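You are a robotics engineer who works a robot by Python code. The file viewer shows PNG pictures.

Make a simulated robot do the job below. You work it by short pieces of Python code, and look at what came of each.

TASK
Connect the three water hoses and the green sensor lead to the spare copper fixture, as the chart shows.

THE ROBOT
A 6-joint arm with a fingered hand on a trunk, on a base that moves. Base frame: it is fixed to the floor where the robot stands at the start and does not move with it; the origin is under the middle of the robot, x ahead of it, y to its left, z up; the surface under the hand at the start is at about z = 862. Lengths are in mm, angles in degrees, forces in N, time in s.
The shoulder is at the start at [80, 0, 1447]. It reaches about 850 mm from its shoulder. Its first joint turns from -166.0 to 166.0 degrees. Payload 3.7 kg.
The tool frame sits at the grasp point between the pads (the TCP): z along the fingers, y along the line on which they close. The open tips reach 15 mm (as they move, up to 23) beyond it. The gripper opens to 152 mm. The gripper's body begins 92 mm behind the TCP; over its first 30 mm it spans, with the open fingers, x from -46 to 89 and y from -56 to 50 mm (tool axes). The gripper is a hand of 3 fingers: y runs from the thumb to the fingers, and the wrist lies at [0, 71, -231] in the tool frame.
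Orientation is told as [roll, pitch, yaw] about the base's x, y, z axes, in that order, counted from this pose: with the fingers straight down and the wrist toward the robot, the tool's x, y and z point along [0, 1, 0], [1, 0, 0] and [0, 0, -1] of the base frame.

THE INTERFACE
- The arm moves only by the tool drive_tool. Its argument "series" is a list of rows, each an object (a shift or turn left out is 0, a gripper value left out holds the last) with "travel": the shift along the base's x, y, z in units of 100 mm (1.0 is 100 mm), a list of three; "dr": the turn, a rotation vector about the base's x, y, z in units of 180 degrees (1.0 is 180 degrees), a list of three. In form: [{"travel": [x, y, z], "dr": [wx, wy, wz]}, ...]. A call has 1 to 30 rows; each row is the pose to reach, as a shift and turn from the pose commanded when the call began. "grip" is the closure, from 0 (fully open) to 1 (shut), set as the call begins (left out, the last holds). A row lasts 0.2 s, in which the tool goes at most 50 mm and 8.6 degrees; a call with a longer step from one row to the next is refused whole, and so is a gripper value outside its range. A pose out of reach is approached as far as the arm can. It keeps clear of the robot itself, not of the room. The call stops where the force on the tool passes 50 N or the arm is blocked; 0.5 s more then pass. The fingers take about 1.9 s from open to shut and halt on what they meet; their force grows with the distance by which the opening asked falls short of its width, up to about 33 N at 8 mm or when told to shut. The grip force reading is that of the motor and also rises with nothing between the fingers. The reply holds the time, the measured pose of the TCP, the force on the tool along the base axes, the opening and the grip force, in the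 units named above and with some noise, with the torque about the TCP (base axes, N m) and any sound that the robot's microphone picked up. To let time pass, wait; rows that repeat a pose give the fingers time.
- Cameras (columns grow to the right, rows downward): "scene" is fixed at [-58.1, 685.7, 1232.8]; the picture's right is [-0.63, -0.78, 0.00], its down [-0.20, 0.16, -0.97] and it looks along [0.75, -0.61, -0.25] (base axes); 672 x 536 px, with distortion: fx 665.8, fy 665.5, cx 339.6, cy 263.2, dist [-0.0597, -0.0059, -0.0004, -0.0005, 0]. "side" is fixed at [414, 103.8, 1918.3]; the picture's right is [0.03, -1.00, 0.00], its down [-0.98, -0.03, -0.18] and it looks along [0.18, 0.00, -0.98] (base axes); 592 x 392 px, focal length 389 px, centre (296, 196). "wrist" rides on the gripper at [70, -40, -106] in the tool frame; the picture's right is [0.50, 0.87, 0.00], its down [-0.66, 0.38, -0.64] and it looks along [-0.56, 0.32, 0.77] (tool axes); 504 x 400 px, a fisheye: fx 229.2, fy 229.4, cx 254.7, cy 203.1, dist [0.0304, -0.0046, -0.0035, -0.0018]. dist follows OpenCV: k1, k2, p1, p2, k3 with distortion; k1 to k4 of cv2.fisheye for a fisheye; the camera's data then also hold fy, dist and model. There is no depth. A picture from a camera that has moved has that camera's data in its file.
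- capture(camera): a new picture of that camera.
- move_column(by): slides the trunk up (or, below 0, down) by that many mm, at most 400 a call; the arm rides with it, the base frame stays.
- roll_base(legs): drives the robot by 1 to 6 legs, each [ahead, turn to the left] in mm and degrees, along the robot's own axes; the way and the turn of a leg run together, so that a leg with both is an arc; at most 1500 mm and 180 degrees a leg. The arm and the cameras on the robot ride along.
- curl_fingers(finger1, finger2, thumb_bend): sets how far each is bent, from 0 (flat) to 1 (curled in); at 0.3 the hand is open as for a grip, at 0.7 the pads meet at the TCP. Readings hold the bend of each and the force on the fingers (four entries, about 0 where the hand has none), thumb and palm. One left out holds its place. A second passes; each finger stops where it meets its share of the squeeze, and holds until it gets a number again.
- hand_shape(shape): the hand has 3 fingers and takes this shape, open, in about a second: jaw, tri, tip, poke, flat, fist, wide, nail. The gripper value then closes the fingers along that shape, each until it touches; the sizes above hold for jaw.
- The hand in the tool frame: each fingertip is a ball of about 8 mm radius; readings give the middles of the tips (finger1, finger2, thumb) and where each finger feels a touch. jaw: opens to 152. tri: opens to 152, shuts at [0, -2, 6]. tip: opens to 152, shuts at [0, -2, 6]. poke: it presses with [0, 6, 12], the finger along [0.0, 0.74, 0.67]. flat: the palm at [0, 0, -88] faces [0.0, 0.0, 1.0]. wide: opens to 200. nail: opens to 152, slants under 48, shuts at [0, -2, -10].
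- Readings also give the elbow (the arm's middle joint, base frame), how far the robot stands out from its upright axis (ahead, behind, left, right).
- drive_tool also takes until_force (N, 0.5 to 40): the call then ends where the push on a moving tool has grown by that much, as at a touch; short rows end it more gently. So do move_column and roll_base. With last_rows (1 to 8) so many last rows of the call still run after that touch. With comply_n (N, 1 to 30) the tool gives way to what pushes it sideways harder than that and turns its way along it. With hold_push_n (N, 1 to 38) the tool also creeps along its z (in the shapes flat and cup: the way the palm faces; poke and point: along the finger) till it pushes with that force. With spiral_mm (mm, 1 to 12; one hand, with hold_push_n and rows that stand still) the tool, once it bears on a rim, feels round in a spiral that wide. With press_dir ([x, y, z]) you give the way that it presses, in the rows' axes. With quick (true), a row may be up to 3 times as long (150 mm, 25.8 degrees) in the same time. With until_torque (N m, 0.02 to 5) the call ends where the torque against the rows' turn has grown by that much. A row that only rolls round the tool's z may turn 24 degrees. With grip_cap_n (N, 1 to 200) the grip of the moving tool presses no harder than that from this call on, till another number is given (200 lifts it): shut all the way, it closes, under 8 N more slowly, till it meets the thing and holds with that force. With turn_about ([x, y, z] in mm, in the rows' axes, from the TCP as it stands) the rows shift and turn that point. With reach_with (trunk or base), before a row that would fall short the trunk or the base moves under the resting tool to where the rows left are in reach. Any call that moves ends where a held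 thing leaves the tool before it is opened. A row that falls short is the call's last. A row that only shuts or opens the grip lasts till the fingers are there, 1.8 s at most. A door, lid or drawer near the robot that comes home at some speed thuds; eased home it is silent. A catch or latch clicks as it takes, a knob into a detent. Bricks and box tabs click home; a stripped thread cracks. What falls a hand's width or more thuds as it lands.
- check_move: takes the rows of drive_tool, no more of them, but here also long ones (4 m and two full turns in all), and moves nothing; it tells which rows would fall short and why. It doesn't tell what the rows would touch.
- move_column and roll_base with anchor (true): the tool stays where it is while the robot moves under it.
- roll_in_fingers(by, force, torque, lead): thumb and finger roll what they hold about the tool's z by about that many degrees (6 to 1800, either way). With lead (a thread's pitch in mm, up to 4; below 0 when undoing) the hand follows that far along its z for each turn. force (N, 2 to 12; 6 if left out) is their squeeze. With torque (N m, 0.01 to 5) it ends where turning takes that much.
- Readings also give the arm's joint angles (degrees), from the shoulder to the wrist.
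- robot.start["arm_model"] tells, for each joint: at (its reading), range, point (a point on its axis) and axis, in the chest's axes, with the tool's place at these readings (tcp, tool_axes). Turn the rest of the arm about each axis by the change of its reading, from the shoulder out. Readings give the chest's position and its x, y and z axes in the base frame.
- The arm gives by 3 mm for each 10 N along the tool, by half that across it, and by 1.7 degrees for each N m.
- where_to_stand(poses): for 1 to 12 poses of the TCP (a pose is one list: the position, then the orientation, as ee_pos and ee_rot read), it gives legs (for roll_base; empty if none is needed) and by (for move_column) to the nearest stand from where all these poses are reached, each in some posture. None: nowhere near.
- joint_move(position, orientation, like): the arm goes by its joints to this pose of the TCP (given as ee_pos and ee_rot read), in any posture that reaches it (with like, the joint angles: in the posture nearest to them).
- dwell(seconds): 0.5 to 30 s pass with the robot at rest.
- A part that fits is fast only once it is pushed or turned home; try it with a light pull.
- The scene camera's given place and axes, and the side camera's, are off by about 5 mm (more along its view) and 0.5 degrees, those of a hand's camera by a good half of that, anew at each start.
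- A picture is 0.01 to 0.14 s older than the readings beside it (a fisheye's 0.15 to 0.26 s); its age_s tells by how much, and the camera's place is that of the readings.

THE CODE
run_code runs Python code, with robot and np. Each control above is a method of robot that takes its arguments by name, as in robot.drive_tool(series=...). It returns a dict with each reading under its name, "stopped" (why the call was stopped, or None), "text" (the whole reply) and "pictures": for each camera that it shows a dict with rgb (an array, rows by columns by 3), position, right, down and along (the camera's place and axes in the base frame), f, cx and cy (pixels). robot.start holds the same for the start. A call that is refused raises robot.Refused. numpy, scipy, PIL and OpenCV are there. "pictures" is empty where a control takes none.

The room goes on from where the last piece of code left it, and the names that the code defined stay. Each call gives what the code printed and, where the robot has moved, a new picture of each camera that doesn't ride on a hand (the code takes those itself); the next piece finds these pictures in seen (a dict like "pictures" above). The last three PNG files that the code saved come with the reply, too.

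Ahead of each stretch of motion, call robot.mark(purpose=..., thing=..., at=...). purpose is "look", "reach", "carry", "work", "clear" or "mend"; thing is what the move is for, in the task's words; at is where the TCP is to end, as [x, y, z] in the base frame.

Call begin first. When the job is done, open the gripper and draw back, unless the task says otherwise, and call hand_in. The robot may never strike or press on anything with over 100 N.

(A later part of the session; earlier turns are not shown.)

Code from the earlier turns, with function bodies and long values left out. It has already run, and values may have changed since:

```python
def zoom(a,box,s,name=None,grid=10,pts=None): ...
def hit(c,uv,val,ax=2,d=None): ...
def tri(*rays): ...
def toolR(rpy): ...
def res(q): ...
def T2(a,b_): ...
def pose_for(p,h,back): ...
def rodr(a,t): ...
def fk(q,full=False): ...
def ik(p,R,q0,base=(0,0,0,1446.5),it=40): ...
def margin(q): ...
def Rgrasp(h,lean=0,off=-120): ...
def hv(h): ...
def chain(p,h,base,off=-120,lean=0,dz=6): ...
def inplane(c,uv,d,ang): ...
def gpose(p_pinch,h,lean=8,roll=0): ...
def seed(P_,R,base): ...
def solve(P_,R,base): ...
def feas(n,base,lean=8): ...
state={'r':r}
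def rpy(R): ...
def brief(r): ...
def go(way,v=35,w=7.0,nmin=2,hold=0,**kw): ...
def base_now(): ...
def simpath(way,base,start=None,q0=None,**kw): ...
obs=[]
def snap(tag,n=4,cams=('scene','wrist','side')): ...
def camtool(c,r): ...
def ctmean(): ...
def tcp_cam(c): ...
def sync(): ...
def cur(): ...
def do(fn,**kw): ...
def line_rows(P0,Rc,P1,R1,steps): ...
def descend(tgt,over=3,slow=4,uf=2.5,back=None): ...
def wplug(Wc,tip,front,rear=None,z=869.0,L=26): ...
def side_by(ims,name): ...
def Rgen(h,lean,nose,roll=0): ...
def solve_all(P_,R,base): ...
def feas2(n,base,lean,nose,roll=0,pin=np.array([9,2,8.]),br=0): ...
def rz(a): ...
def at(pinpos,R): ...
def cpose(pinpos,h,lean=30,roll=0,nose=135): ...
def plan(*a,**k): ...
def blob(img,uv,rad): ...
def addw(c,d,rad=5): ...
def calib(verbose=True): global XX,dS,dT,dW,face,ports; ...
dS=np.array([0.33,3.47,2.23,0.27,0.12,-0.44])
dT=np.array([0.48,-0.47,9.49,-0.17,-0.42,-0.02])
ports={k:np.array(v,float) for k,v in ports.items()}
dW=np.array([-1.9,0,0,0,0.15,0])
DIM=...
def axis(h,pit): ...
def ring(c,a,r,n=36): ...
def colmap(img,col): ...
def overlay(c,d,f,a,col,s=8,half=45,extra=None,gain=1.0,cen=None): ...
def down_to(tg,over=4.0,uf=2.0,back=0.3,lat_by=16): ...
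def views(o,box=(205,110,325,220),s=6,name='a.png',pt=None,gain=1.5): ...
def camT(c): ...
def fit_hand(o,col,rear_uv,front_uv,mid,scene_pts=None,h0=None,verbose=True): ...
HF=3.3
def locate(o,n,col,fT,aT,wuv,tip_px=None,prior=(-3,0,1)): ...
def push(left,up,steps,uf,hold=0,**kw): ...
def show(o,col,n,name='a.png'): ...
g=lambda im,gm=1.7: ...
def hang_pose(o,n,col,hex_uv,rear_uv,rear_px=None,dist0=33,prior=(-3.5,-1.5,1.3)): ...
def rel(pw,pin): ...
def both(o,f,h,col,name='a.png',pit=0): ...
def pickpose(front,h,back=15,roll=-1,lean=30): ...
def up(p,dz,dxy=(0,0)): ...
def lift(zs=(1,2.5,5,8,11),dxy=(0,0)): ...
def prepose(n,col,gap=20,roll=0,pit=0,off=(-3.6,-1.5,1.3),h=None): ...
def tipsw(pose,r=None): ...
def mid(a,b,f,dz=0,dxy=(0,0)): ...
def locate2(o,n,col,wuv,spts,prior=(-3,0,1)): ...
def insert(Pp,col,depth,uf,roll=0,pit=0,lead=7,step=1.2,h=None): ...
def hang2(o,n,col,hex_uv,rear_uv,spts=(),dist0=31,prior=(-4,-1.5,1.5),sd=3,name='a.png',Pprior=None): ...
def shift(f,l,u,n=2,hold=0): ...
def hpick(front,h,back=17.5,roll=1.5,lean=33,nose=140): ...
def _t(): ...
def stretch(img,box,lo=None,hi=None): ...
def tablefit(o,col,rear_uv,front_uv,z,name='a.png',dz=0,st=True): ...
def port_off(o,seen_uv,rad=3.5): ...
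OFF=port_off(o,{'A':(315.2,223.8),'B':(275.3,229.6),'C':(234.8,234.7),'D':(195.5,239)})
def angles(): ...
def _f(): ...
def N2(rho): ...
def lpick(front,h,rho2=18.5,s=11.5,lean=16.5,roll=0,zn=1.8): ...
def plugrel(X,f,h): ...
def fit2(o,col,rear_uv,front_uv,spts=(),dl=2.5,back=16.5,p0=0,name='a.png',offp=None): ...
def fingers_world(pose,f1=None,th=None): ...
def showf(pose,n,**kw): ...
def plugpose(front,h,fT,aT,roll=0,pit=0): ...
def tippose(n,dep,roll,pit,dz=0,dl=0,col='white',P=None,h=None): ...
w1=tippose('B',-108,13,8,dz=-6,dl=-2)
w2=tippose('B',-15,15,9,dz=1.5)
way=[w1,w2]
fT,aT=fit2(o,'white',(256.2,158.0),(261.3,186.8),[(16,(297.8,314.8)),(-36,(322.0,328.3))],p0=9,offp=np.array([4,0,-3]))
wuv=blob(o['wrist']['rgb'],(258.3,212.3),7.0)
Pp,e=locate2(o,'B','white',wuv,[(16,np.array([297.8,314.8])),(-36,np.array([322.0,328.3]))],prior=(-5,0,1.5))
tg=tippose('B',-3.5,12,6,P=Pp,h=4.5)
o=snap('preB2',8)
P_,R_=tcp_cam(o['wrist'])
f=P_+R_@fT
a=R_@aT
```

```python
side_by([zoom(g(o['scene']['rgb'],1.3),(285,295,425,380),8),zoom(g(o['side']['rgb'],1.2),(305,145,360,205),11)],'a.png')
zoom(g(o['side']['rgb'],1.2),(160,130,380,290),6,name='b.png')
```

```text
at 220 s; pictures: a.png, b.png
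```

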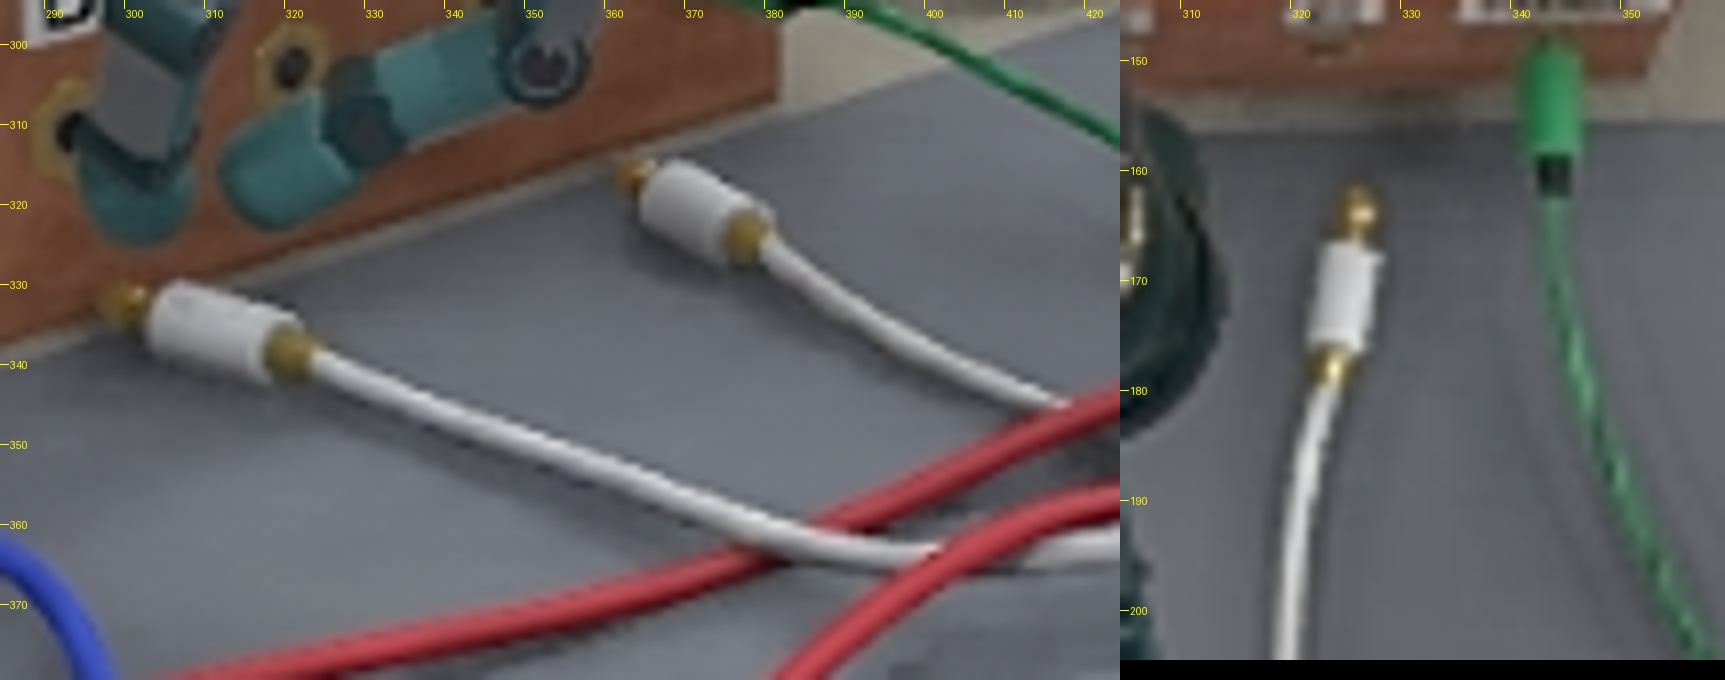

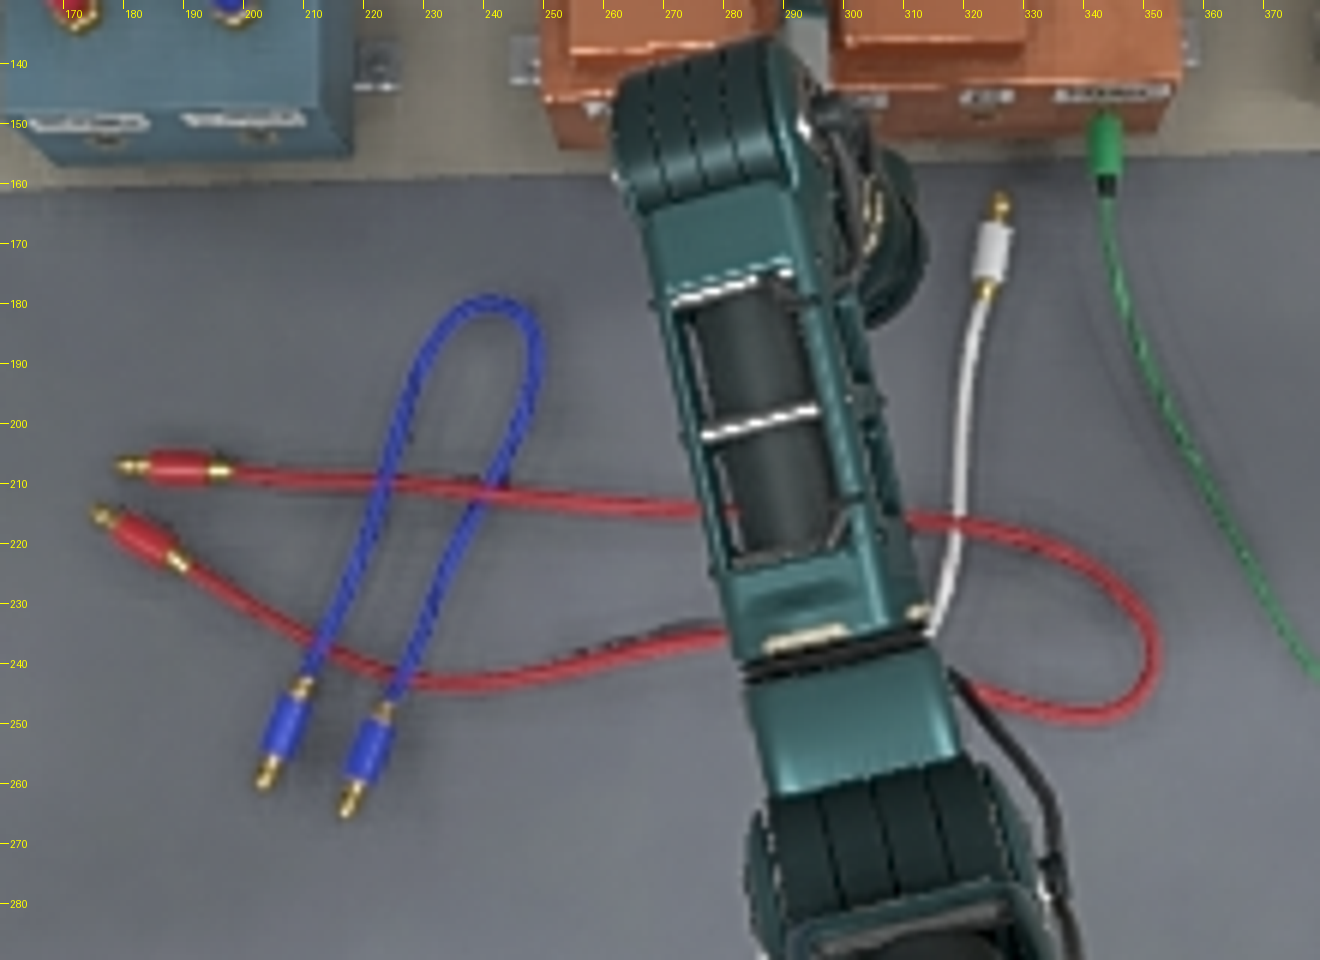

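```python
def from_pts(c,d,tip,hose,z=869.0):
    a=hit(c,tip,z,d=d);b=hit(c,hose,z,d=d);v=a-b;L=np.linalg.norm(v);v/=L;m=(a+b)/2;f=m+v*10;h=np.degrees(np.arctan2(v[1],v[0]))
    print('front',f.round(1),'heading %.1f length %.1f'%(h,L),'tip to face %.1f'%((ports['C']-f-16*v)@hv(HF))); return f,h
f2s,h2s=from_pts(o['side'],dT,(326.4,161.2),(323.5,180))
f2c,h2c=from_pts(o['scene'],dS,(362.3,315.8),(379.7,325.3))
f1c,h1c=from_pts(o['scene'],dS,(297.3,331.8),(323.5,339.3))
b=base_now()
for L_ in (12,14,16):
    tg=lpick(f2s+[-6,0,1],h2s,lean=L_); print(L_,margin(solve_all(tg[0],tg[1],b)[0]).round(0),margin(solve_all(tg[0]+[0,0,15],tg[1],b)[0]).round(0))
    tg=lpick(f1c+[-51,0,1],h1c,lean=L_); print(L_,'W1',margin(solve_all(tg[0],tg[1],b)[0]).round(0))
```

```text
front [694.6  21.5 869. ] heading -7.9 length 54.0 tip to face 28.7
front [695.6  21.9 869. ] heading -9.2 length 51.4 tip to face 27.7
front [704.6 138.3 869. ] heading 13.0 length 51.3 tip to face 11.9
12 [136.  84.  68. 133.  11. 126.] [136.  83.  72. 132.   8. 124.]
12 W1 [153.  78.  69. 132.  10. 122.]
14 [136.  82.  70. 132.  12. 127.] [136.  82.  71. 132.   9. 125.]
14 W1 [154.  77.  68. 132.  11. 123.]
16 [136.  80.  72. 132.  13. 128.] [136.  80.  69. 132.  10. 126.]
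16 W1 [154.  75.  66. 131.  13. 125.]
at 220 s; pictures: none, as the robot has not moved
```

```python
OFF=np.array([-6.5,0.3,1.8])
fW=(f2s+f2c)/2+OFF; hW=-8.5
tgW=lpick(fW,hW,rho2=19.5,lean=12,zn=1.3)
hov=(tgW[0]+[0,0,14]-hv(hW)*5,tgW[1])
Pc,Rc_=cur()
w1=(Pc-hv(HF)*52+[0,0,8],Rc_); w2=(np.array([632,75,928.]),Rgen(0,20,150,3))
print(simpath([w1,w2],base_now(),v=25))
robot.mark(purpose='mend',thing='white hose, right plug',at=tgW[0].tolist())
r=go([w1,w2],v=25)
r=do('curl_fingers',finger1=0.635,finger2=0.645,thumb_bend=0.637)
way=[mid(cur(),hov,0.6,2,(-12,0)),hov]
print(simpath(way,base_now(),v=13))
r=go(way,v=13)
o=snap('W2hov',6)
views(o,box=(205,100,315,230),s=6,name='a.png',gain=1.2)
```

```text
([12, 9, 7, 5, 4], array([  19.8,    3. ,   99.1,  -31.2, -110.2,  -48.2]))
stopped: None | time=221.6 ee_pos=[634.8, 75.9, 929.9] ee_rot=[-15.7, -12.4, 60.3] contact_force=[-0.8, 0.9, 0.6] moment=[-0.01, 0.0, 0.01] bend=[0.67, 0.05, 0.65] finger forces=[0.0, 0.0, 0.0, 0.0, 0.0, 0.1] fingertips=[[11.9, 7.6, 6.8], [-96.9, 55.8, -11.2], [-0.2, -14.6, 3.1]] joint angles=[19.9, 3.9, 0.0, 98.5, -31.1, -111.0, -47.9] robot x, y, heading=[216.8, 0.7, 34.7] chest position=[214.8, -0.6, 1477.8]
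  >> joints allow a turn about the tool's z of: [10.0, -120.0]
  tcp [634.6  75.3 928.9] [-16.  -12.6  61.3]
stopped: None | time=222.9 ee_pos=[634.9, 75.9, 929.9] ee_rot=[-15.9, -12.5, 60.4] contact_force=[0.4, 0.0, -0.4] mean force=[0.23, 0.11, 0.08] moment=[0.02, 0.02, 0.0] bend=[0.63, 0.51, 0.63] finger forces=[0.0, 0.1, 0.0, 0.0, 0.1, 0.0] fingertips=[[17.5, 11.0, 5.6], [-35.8, 21.3, 12.3], [0.2, -22.9, 6.2]] joint angles=[19.9, 4.0, 0.0, 98.5, -31.1, -111.0, -47.8] robot x, y, heading=[216.9, 0.7, 34.7] chest position=[214.6, -0.8, 1477.8]
  tcp [634.7  75.3 928.9] [-16.1 -12.7  61.2]
([4, 4, 4, 4, 5, 6, 6], array([  28.2,   16.1,   75.1,  -31.6, -108. ,  -47. ]))
stopped: None | time=224.7 ee_pos=[671.5, 21.5, 896.7] ee_rot=[-10.0, -5.5, 51.4] contact_force=[-0.6, -0.2, -0.4] moment=[-0.01, 0.01, 0.01] bend=[0.63, 0.64, 0.63] finger forces=[0.0, 0.1, 0.0, 0.1, 0.0, 0.1] fingertips=[[17.5, 11.0, 5.6], [-17.2, 10.8, 6.2], [0.2, -22.9, 6.2]] joint angles=[28.4, 16.5, 0.0, 74.4, -31.6, -108.4, -47.0] robot x, y, heading=[216.9, 0.7, 34.7] chest position=[215.3, -0.9, 1477.8]
  >> joints allow a turn about the tool's z of: [20.0, -120.0]
  tcp [671.5  22.  895.3] [-10.1  -5.8  52.2]
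at 225 s; pictures: scene, side, a.png
```

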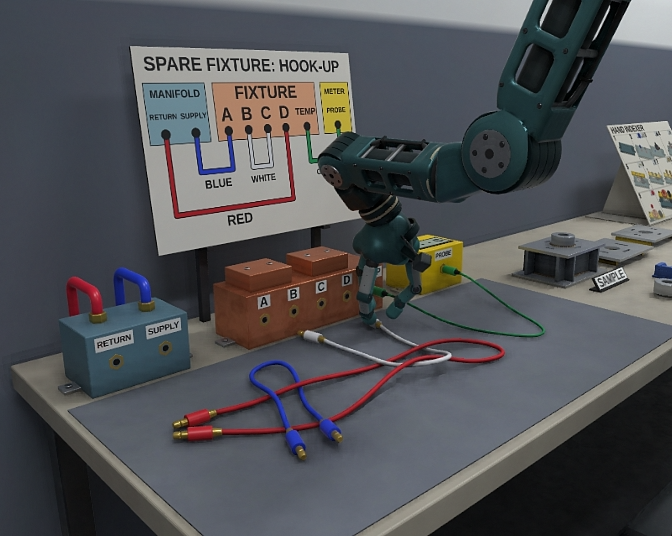

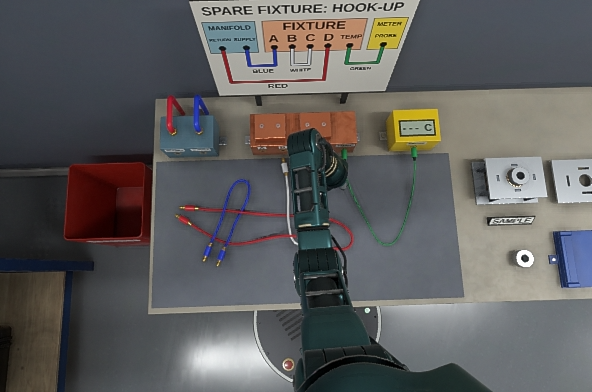

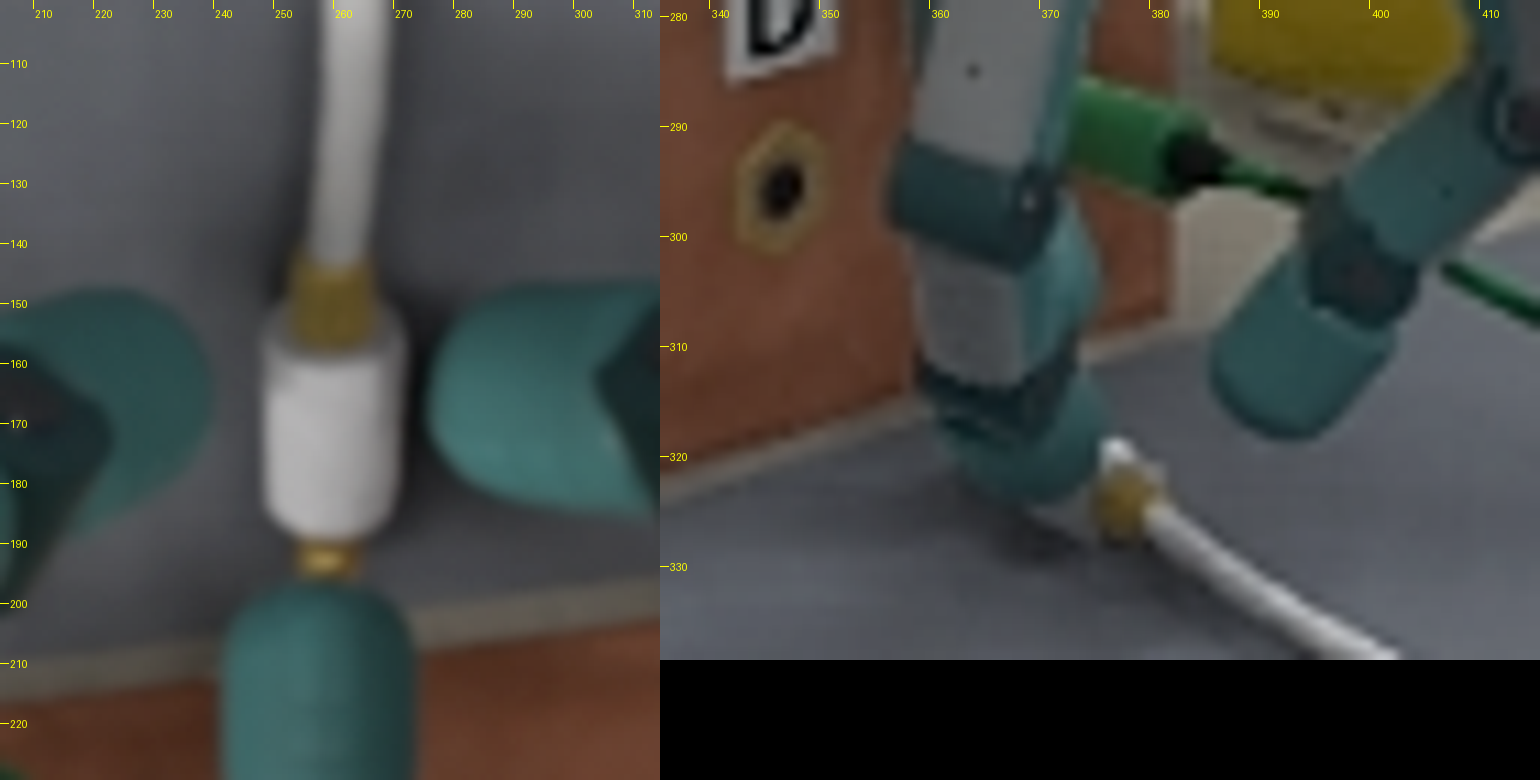

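```python
def land(o,f,h,rho2=19.5):
    P_,R_=cur()
    for nm,t in zip(['f1','f2','th'],state['r']['fingertips']): print(nm,plugrel(P_+R_@np.array(t),f,h))
    print('nail2',plugrel(P_+R_@N2(rho2),f,h))
for z_ in (868.5,870.5):
    fW,hW=tablefit(o,'white',(260.3,153.0),(259.5,181.3),z_,name='b%d.png'%z_); land(o,fW,hW,20)
P_,R_=cur(); pip=P_+R_@np.array([-50.7*.866,50.7*.5,-40.5]); print('PIP rel port D',plugrel(pip,ports['D']+OFF,HF))
print('box foot',hit(o['wrist'],(225,213.5),862,d=dW),hit(o['wrist'],(300,204.5),862,d=dW), ports['D']+OFF)
```

```text
front [692.1  18.9 868.5] heading -9.4 length 26.2
f1 [-29.4  17.7  19.4]
f2 [ 0.4  0.8 24.8]
th [-30.5 -20.3  18.4]
nail2 [ 1.5  0.1 15.4]
front [690.2  19.2 870.5] heading -9.4 length 25.7
f1 [-27.6  17.8  17.4]
f2 [ 2.2  0.9 22.8]
th [-28.6 -20.2  16.4]
nail2 [ 3.4  0.2 13.4]
PIP rel port D [-20.3 -12.9  44.6]
box foot [735.3 -19.  862. ] [732.6  48.7 862. ] [732.1  30.  900.6]
at 225 s; pictures: b868.png, b870.png
```

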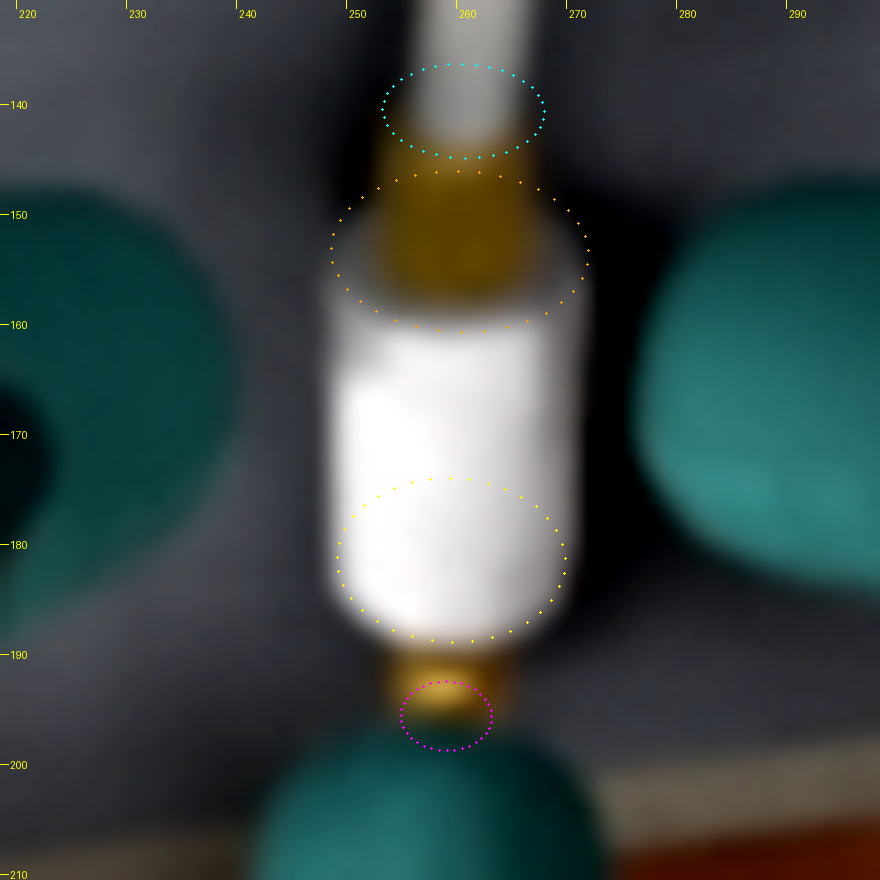

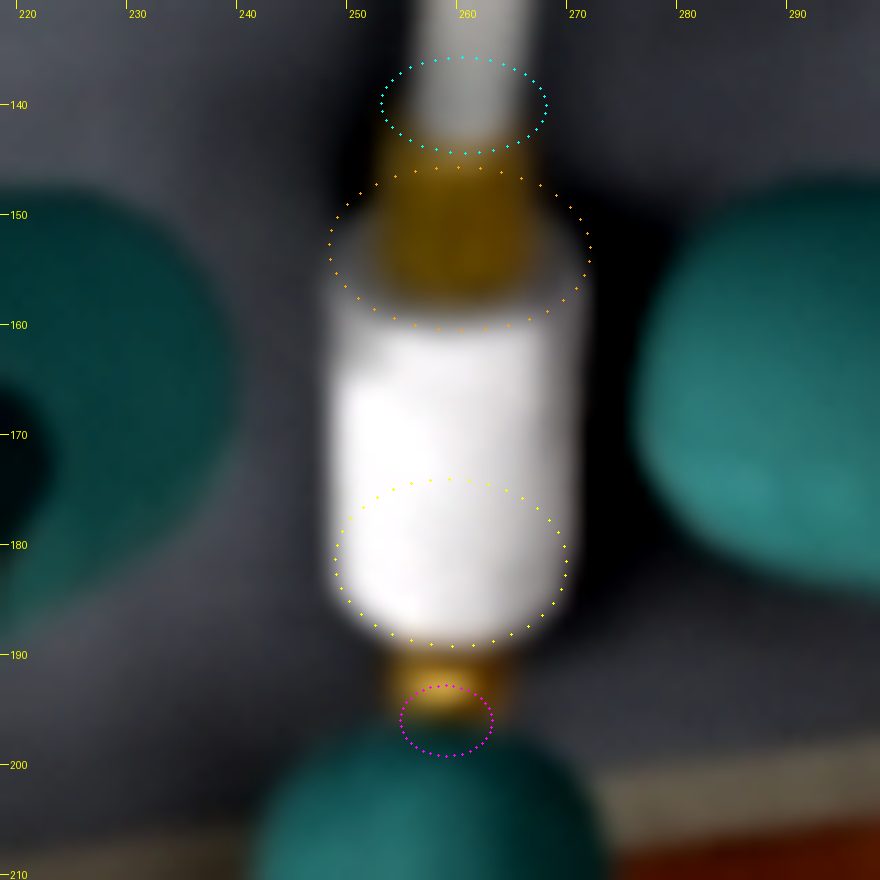

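```python
fW,hW=tablefit(o,'white',(260.3,153.0),(259.5,181.3),870.3,name='b.png')
def press_down(d_xy,H,uf=4.0,extra=5.0,rv=np.zeros(3),clear=5.0):
    """H: height at which finger 2 meets the nipple"""
    rows=[]
    n=max(2,int(np.ceil(np.linalg.norm(d_xy)/6)),int(np.ceil((H-clear)/7)))
    for i in range(n):
        f=(i+1)/n; rows.append({'travel':[d_xy[0]*np.sin(f*np.pi/2)/100,d_xy[1]*np.sin(f*np.pi/2)/100,-(H-clear)*f/100],'dr':(rv*f/np.pi).tolist()})
    for z in list(np.linspace(H-clear,H-0.5,3)[1:])+list(np.arange(H+0.6,H+3.2+extra,0.9)):
        rows.append({'travel':[d_xy[0]/100,d_xy[1]/100,-z/100],'dr':(rv/np.pi).tolist()})
    return do('drive_tool',series=rows,until_force=uf)
d=hv(hW)*7.6+hv(hW+90)*0.8
robot.mark(purpose='reach',thing='white hose, right plug',at=(cur()[0]+d+[0,0,-14]).tolist())
r=press_down(d,9.3)
o=snap('W2press',8)
side_by([zoom(g(x_['scene']['rgb'],1.4),(350,295,405,340),10) for x_ in obs[-2:]]+[zoom(g(o['wrist']['rgb'],1.2),(225,125,290,215),6)],'a.png');print(angles())
```

```text
front [690.4  19.1 870.3] heading -9.4 length 25.8
stopped: stopped in row 12: the force on the tool changed by as much as was asked; the commanded pose now lies on the row's line, as far along as the tool got | time=227.6 ee_pos=[682.2, 22.7, 883.2] ee_rot=[-10.1, -5.5, 51.0] contact_force=[0.9, -0.1, 1.8] moment=[0.01, -0.06, -0.02] bend=[0.63, 0.66, 0.63] finger forces=[0.1, 2.1, 0.0, 0.0, 0.1, 0.0] fingertips=[[17.5, 11.0, 5.6], [-14.6, 8.8, 5.4], [0.2, -22.9, 6.2]] joint angles=[28.4, 18.8, 0.0, 68.3, -30.9, -105.2, -44.3] robot x, y, heading=[216.9, 0.7, 34.7] chest position=[214.5, -0.9, 1477.7]
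  >> touch: [-, [-12.3, 8.9, 13.9], -]
  >> joints allow a turn about the tool's z of: [220.0, -120.0]
  >> stopped in row 12: the force on the tool changed by as much as was asked; the commanded pose now lies on the row's line, as far along as the tool got
  tcp [680.5  23.5 883.2] [-10.4  -6.   51.9]
[]
at 229 s; pictures: scene, side, b.png, a.png
```

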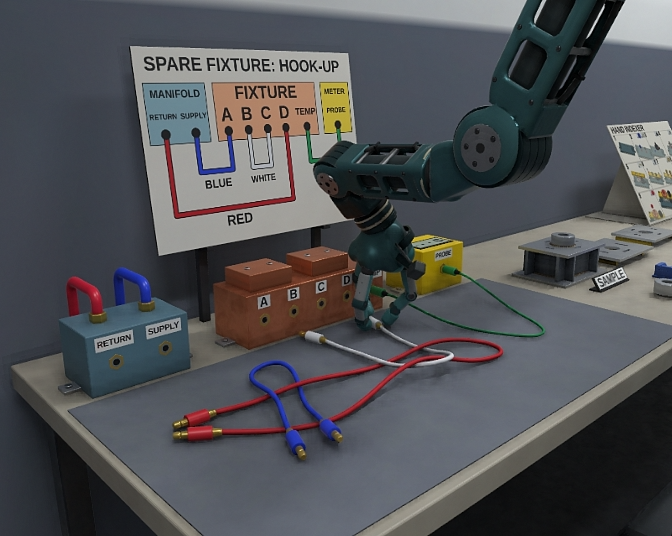

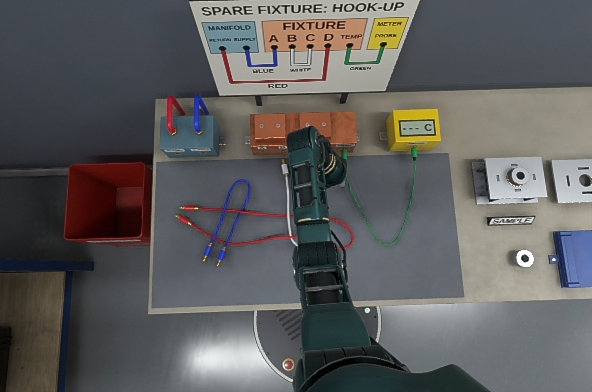

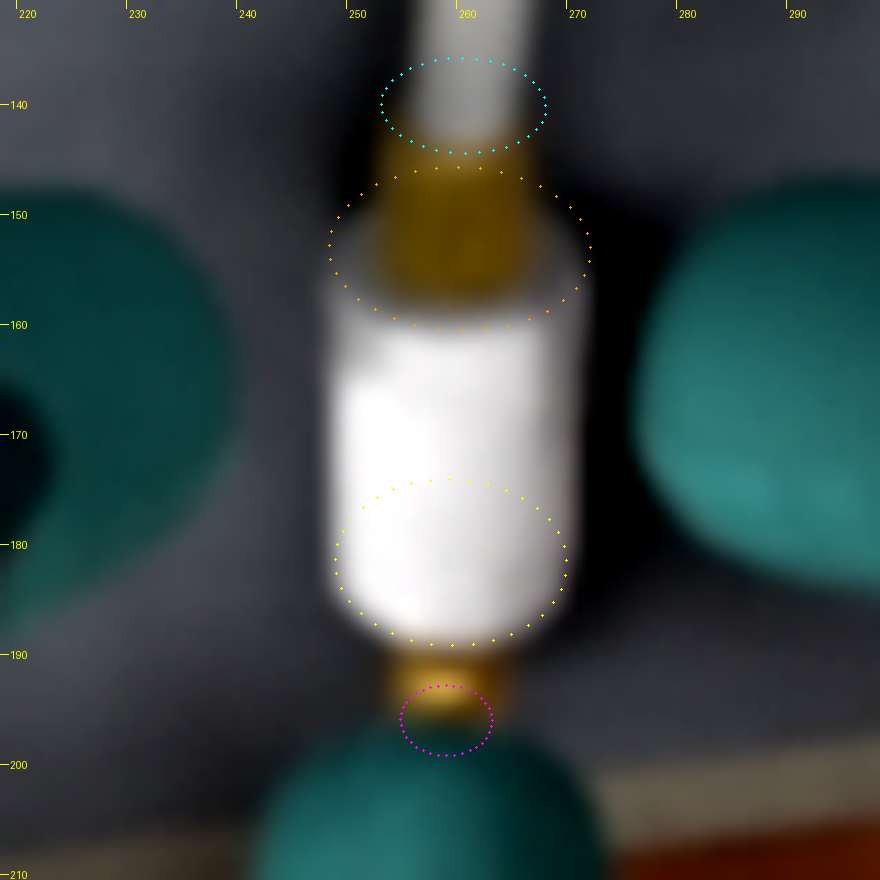

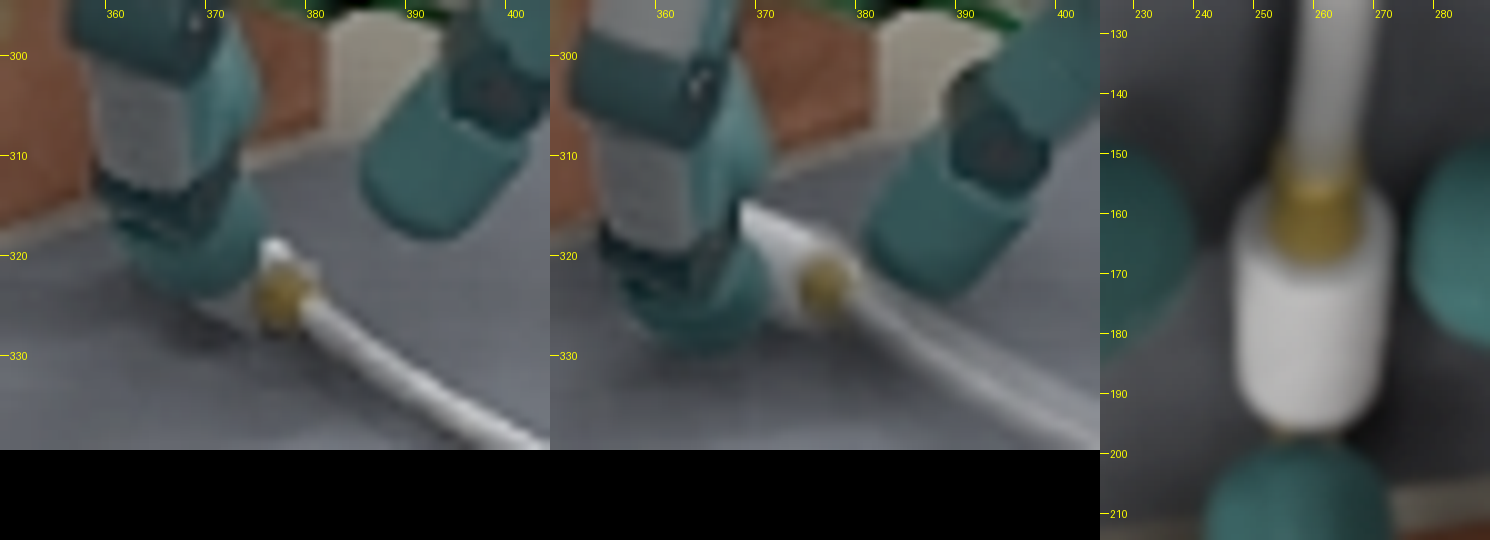

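```python
fr=[]
for i in range(4):
    c_=robot.capture(camera='scene'); fr.append(c_['pictures']['scene']['rgb']); print(c_['time'],c_['finger forces'],c_['fingertips'][1],c_['contact_force'],c_['bend'])
side_by([zoom(g(x_,1.4),(350,295,410,345),7) for x_ in fr],'a.png')
```

```text
Traceback (most recent call last):
  File "code143", line 3, in <module>
    c_=robot.capture(camera='scene'); fr.append(c_['pictures']['scene']['rgb']); print(c_['time'],c_['finger forces'],c_['fingertips'][1],c_['contact_force'],c_['bend'])
                                                                                       ~~^^^^^^^^
KeyError: 'time'
at 229 s; pictures: none, as the robot has not moved
```

```python
fr=[robot.capture(camera='scene')['pictures']['scene']['rgb'] for i in range(3)]
side_by([zoom(g(obs[-2]['scene']['rgb'],1.4),(350,295,410,345),7)]+[zoom(g(x_,1.4),(350,295,410,345),7) for x_ in fr],'a.png')
o=snap('W2press2',6)
side_by([zoom(g(obs[-2]['wrist']['rgb'],1.2),(225,125,290,215),8),zoom(g(o['wrist']['rgb'],1.2),(225,125,290,215),8)],'b.png')
```

```text
at 229 s; pictures: a.png, b.png
```

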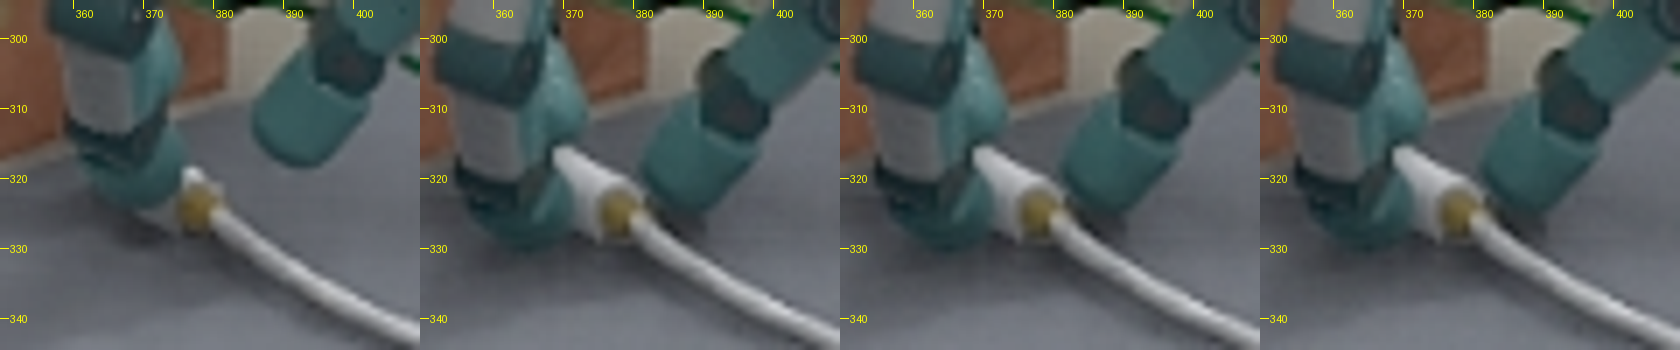

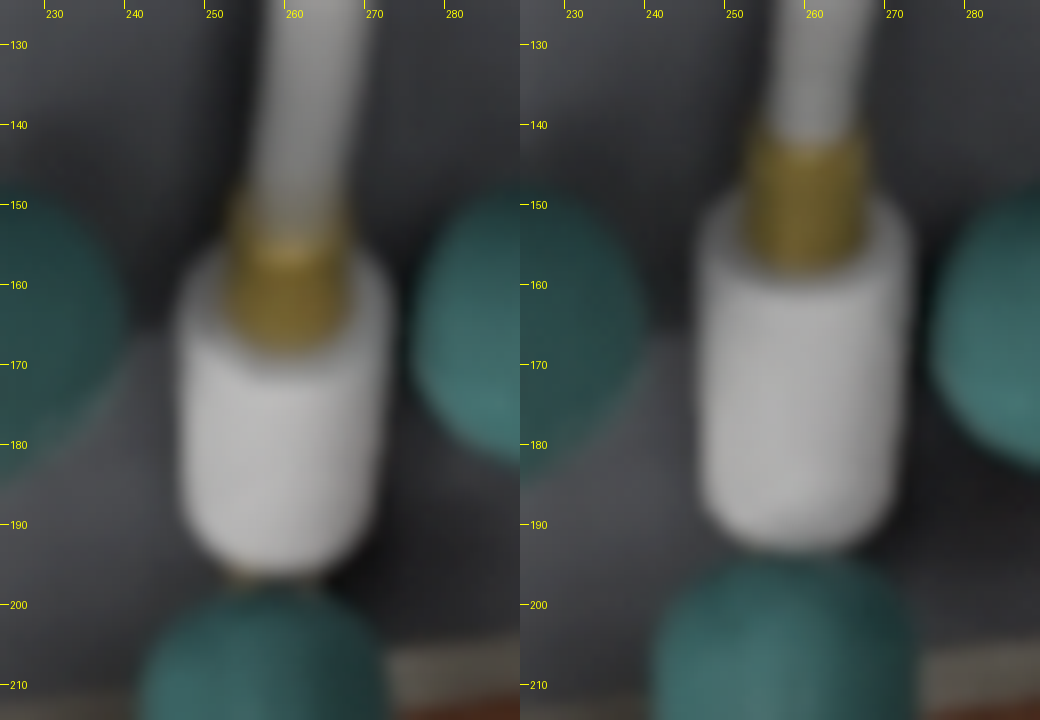

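```python
fr=[]
for i in range(3):
    r=robot.dwell(seconds=0.5); state['r']=r; print(r['time'],r['finger forces'],r['fingertips'][1],r['bend'],r.get('touch'),r['mean force'])
    fr.append(robot.capture(camera='wrist')['pictures']['wrist']['rgb'])
sync()
side_by([zoom(g(x_,1.2),(225,125,290,225),7) for x_ in fr],'a.png')
```

```text
229.4 [0.1, 0.8, 0.0, 0.0, 0.0, 0.0] [-23.3, 13.1, 8.7] [0.63, 0.6, 0.63] [None, [-19.8, 12.3, 16.2], None] [-0.46, -0.1, 2.48]
230.0 [0.1, 0.7, 0.1, 0.0, 0.1, 0.0] [-21.7, 12.1, 7.7] [0.63, 0.61, 0.63] [None, [-18.9, 11.7, 14.8], None] [0.81, -0.03, 0.41]
230.6 [0.0, 0.5, 0.0, 0.0, 0.1, 0.1] [-21.0, 11.5, 7.3] [0.63, 0.61, 0.63] [None, [-19.5, 11.4, 15.5], None] [0.36, -0.23, 0.3]
at 231 s; pictures: scene, side, a.png
```

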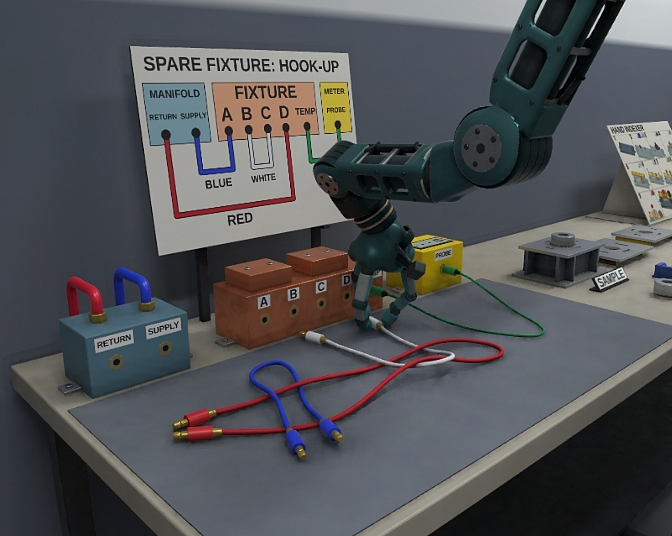

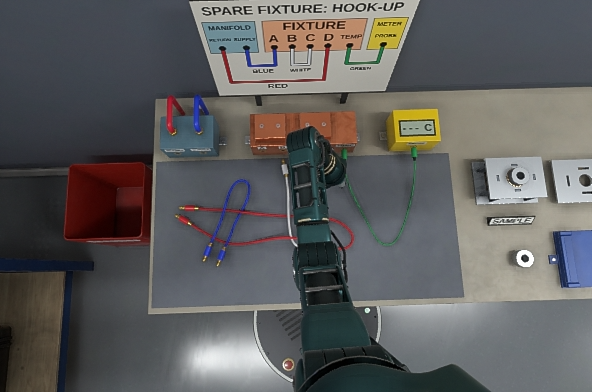

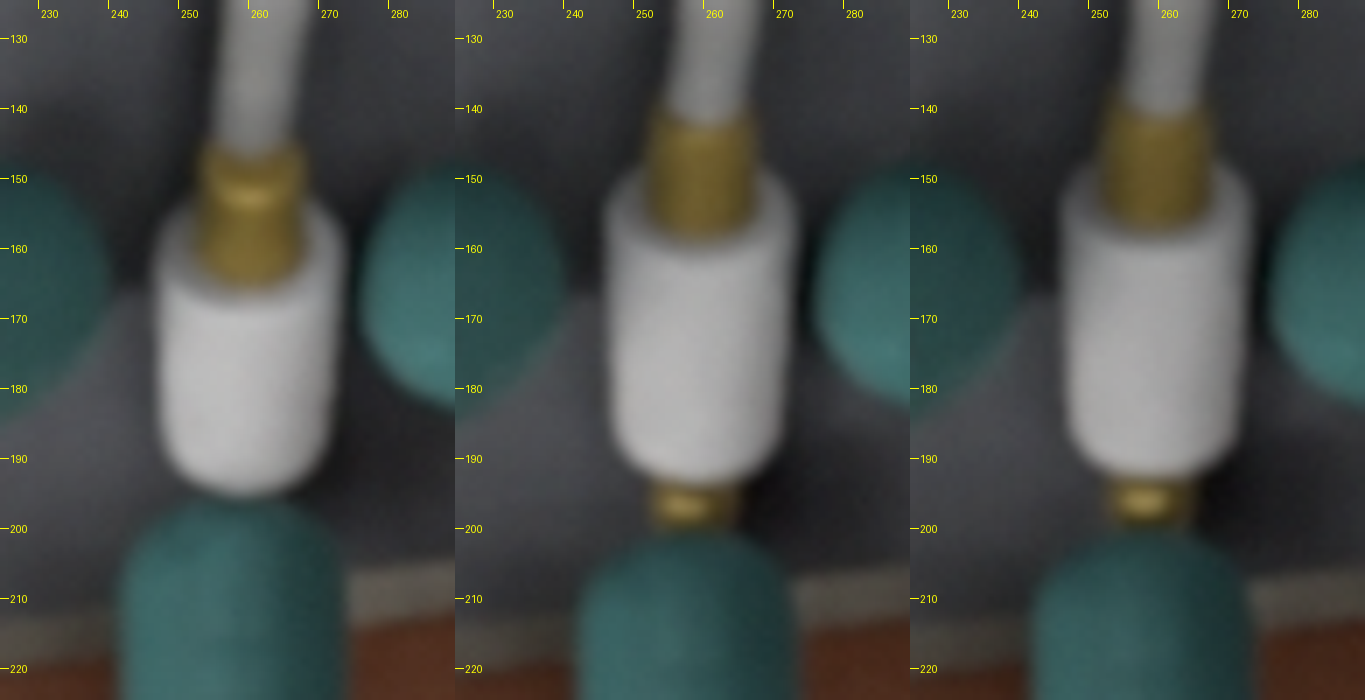

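```python
d=-hv(hW)*1.8+hv(hW+90)*0.8
rows=[{'travel':[d[0]*k/100,d[1]*k/100,z/100]} for k,z in ((0.3,2.5),(0.7,4.5),(1,4.5),(1,4.5),(1,1),(1,-2),(1,-3.8))]
r=do('drive_tool',series=rows)
o=snap('W2press3',3)
side_by([zoom(g(x_['scene']['rgb'],1.4),(350,295,405,340),10) for x_ in obs[-2:]]+[zoom(g(o['wrist']['rgb'],1.2),(225,125,290,215),6)],'a.png');print(angles())
```

```text
stopped: None | time=232.9 ee_pos=[677.3, 24.9, 881.0] ee_rot=[-10.1, -5.5, 51.0] contact_force=[1.1, -0.3, 3.4] moment=[0.0, -0.1, 0.0] bend=[0.63, 0.65, 0.63] finger forces=[0.1, 2.4, 0.1, 0.0, 0.1, 0.0] fingertips=[[17.5, 11.0, 5.6], [-16.7, 10.0, 2.8], [0.2, -22.9, 6.2]] joint angles=[28.1, 18.2, 0.0, 68.5, -30.8, -105.0, -43.8] robot x, y, heading=[216.9, 0.7, 34.7] chest position=[214.0, 0.9, 1477.2]
  >> touch: [-, [-15.6, 10.3, 11.7], -]
  >> joints allow a turn about the tool's z of: [220.0, -120.0]
  tcp [675.6  25.7 881. ] [-10.3  -5.8  51.8]
[]
at 233 s; pictures: scene, side, a.png
```

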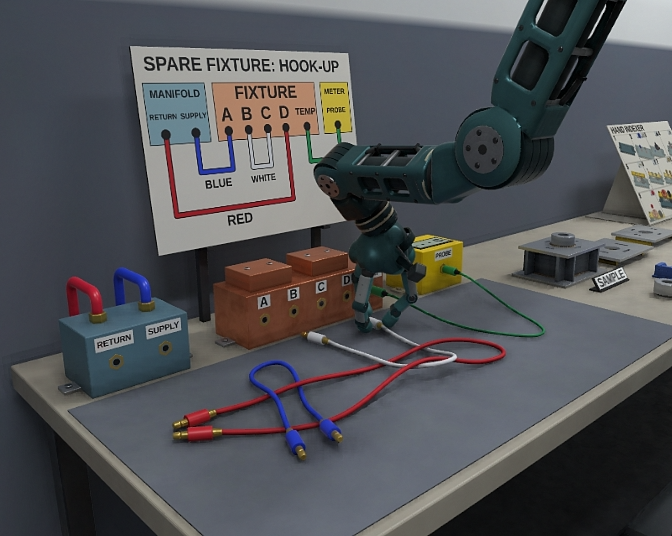

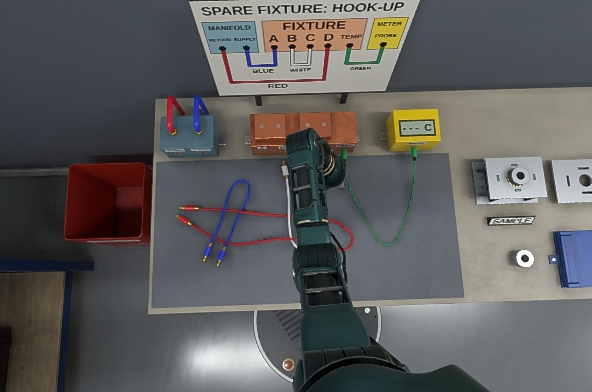

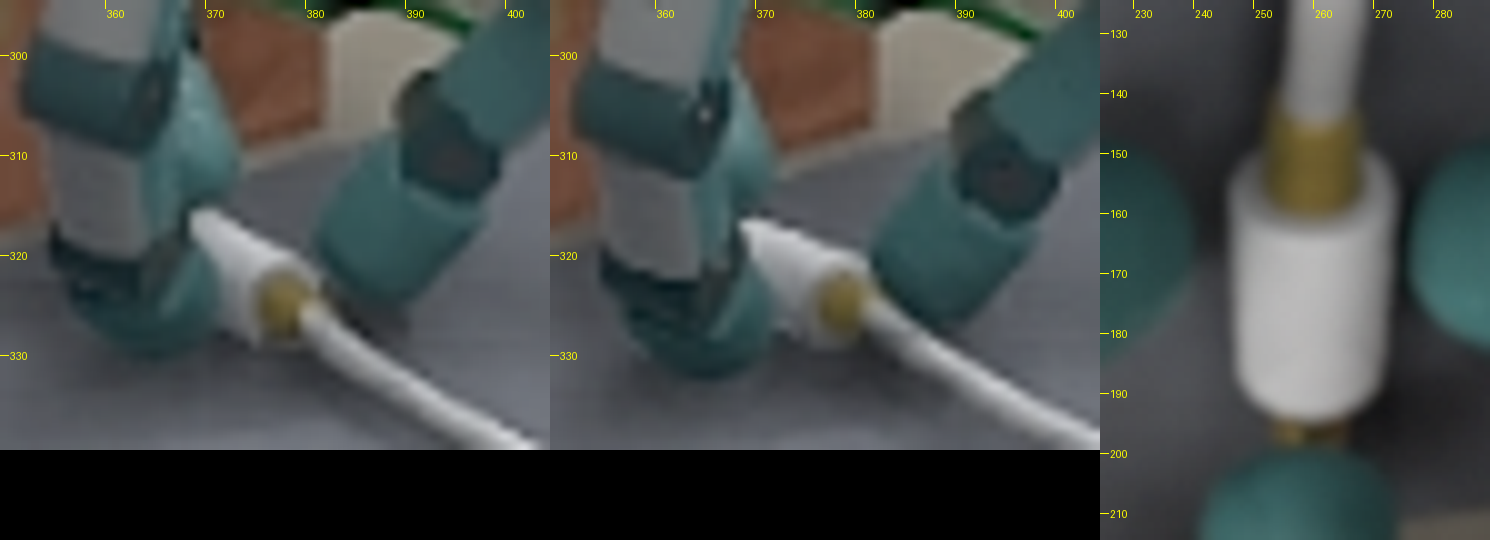

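```python
o=snap('w2_resume',4)
print(state['r']['text'])
from PIL import Image
Image.fromarray(o['scene']['rgb'].astype(np.uint8)).resize((1344,1072),Image.LANCZOS).save('s.png')
Image.fromarray(o['wrist']['rgb'].astype(np.uint8)).resize((1008,800),Image.LANCZOS).save('w.png')
Image.fromarray(o['side']['rgb'].astype(np.uint8)).resize((1184,784),Image.LANCZOS).save('t.png')
```

```text
time: 232.9
ee_pos: [677.3, 24.9, 881.0]
ee_rot: [-10.1, -5.5, 51.0]
contact_force: [1.1, -0.3, 3.4]
moment: [0.0, -0.1, 0.0]
gripper_width: 22.2
grasp_force: 1.1
shape: fingers
bend: [0.63, 0.65, 0.63]
finger forces: [0.1, 2.4, 0.1, 0.0, 0.1, 0.0]
fingertips: [[17.5, 11.0, 5.6], [-16.7, 10.0, 2.8], [0.2, -22.9, 6.2]]
touch: [-, [-15.6, 10.3, 11.7], -]
joint angles: [28.1, 18.2, 0.0, 68.5, -30.8, -105.0, -43.8]
elbow: [416.6, 59.5, 1163.1]
joints allow a turn about the tool's z of: [220.0, -120.0]
trunk travel left (down, up): [-837.0, 3.0]
robot x, y, heading: [216.9, 0.7, 34.7]
stands out: [492.0, 268.0, 304.0, 304.0]
chest position: [214.0, 0.9, 1477.2]
chest axes: [[0.8253, 0.5647, 0.0001], [-0.5647, 0.8253, 0.0], [-0.0001, 0.0, 1.0]]
at 233 s; pictures: s.png, w.png, t.png
```

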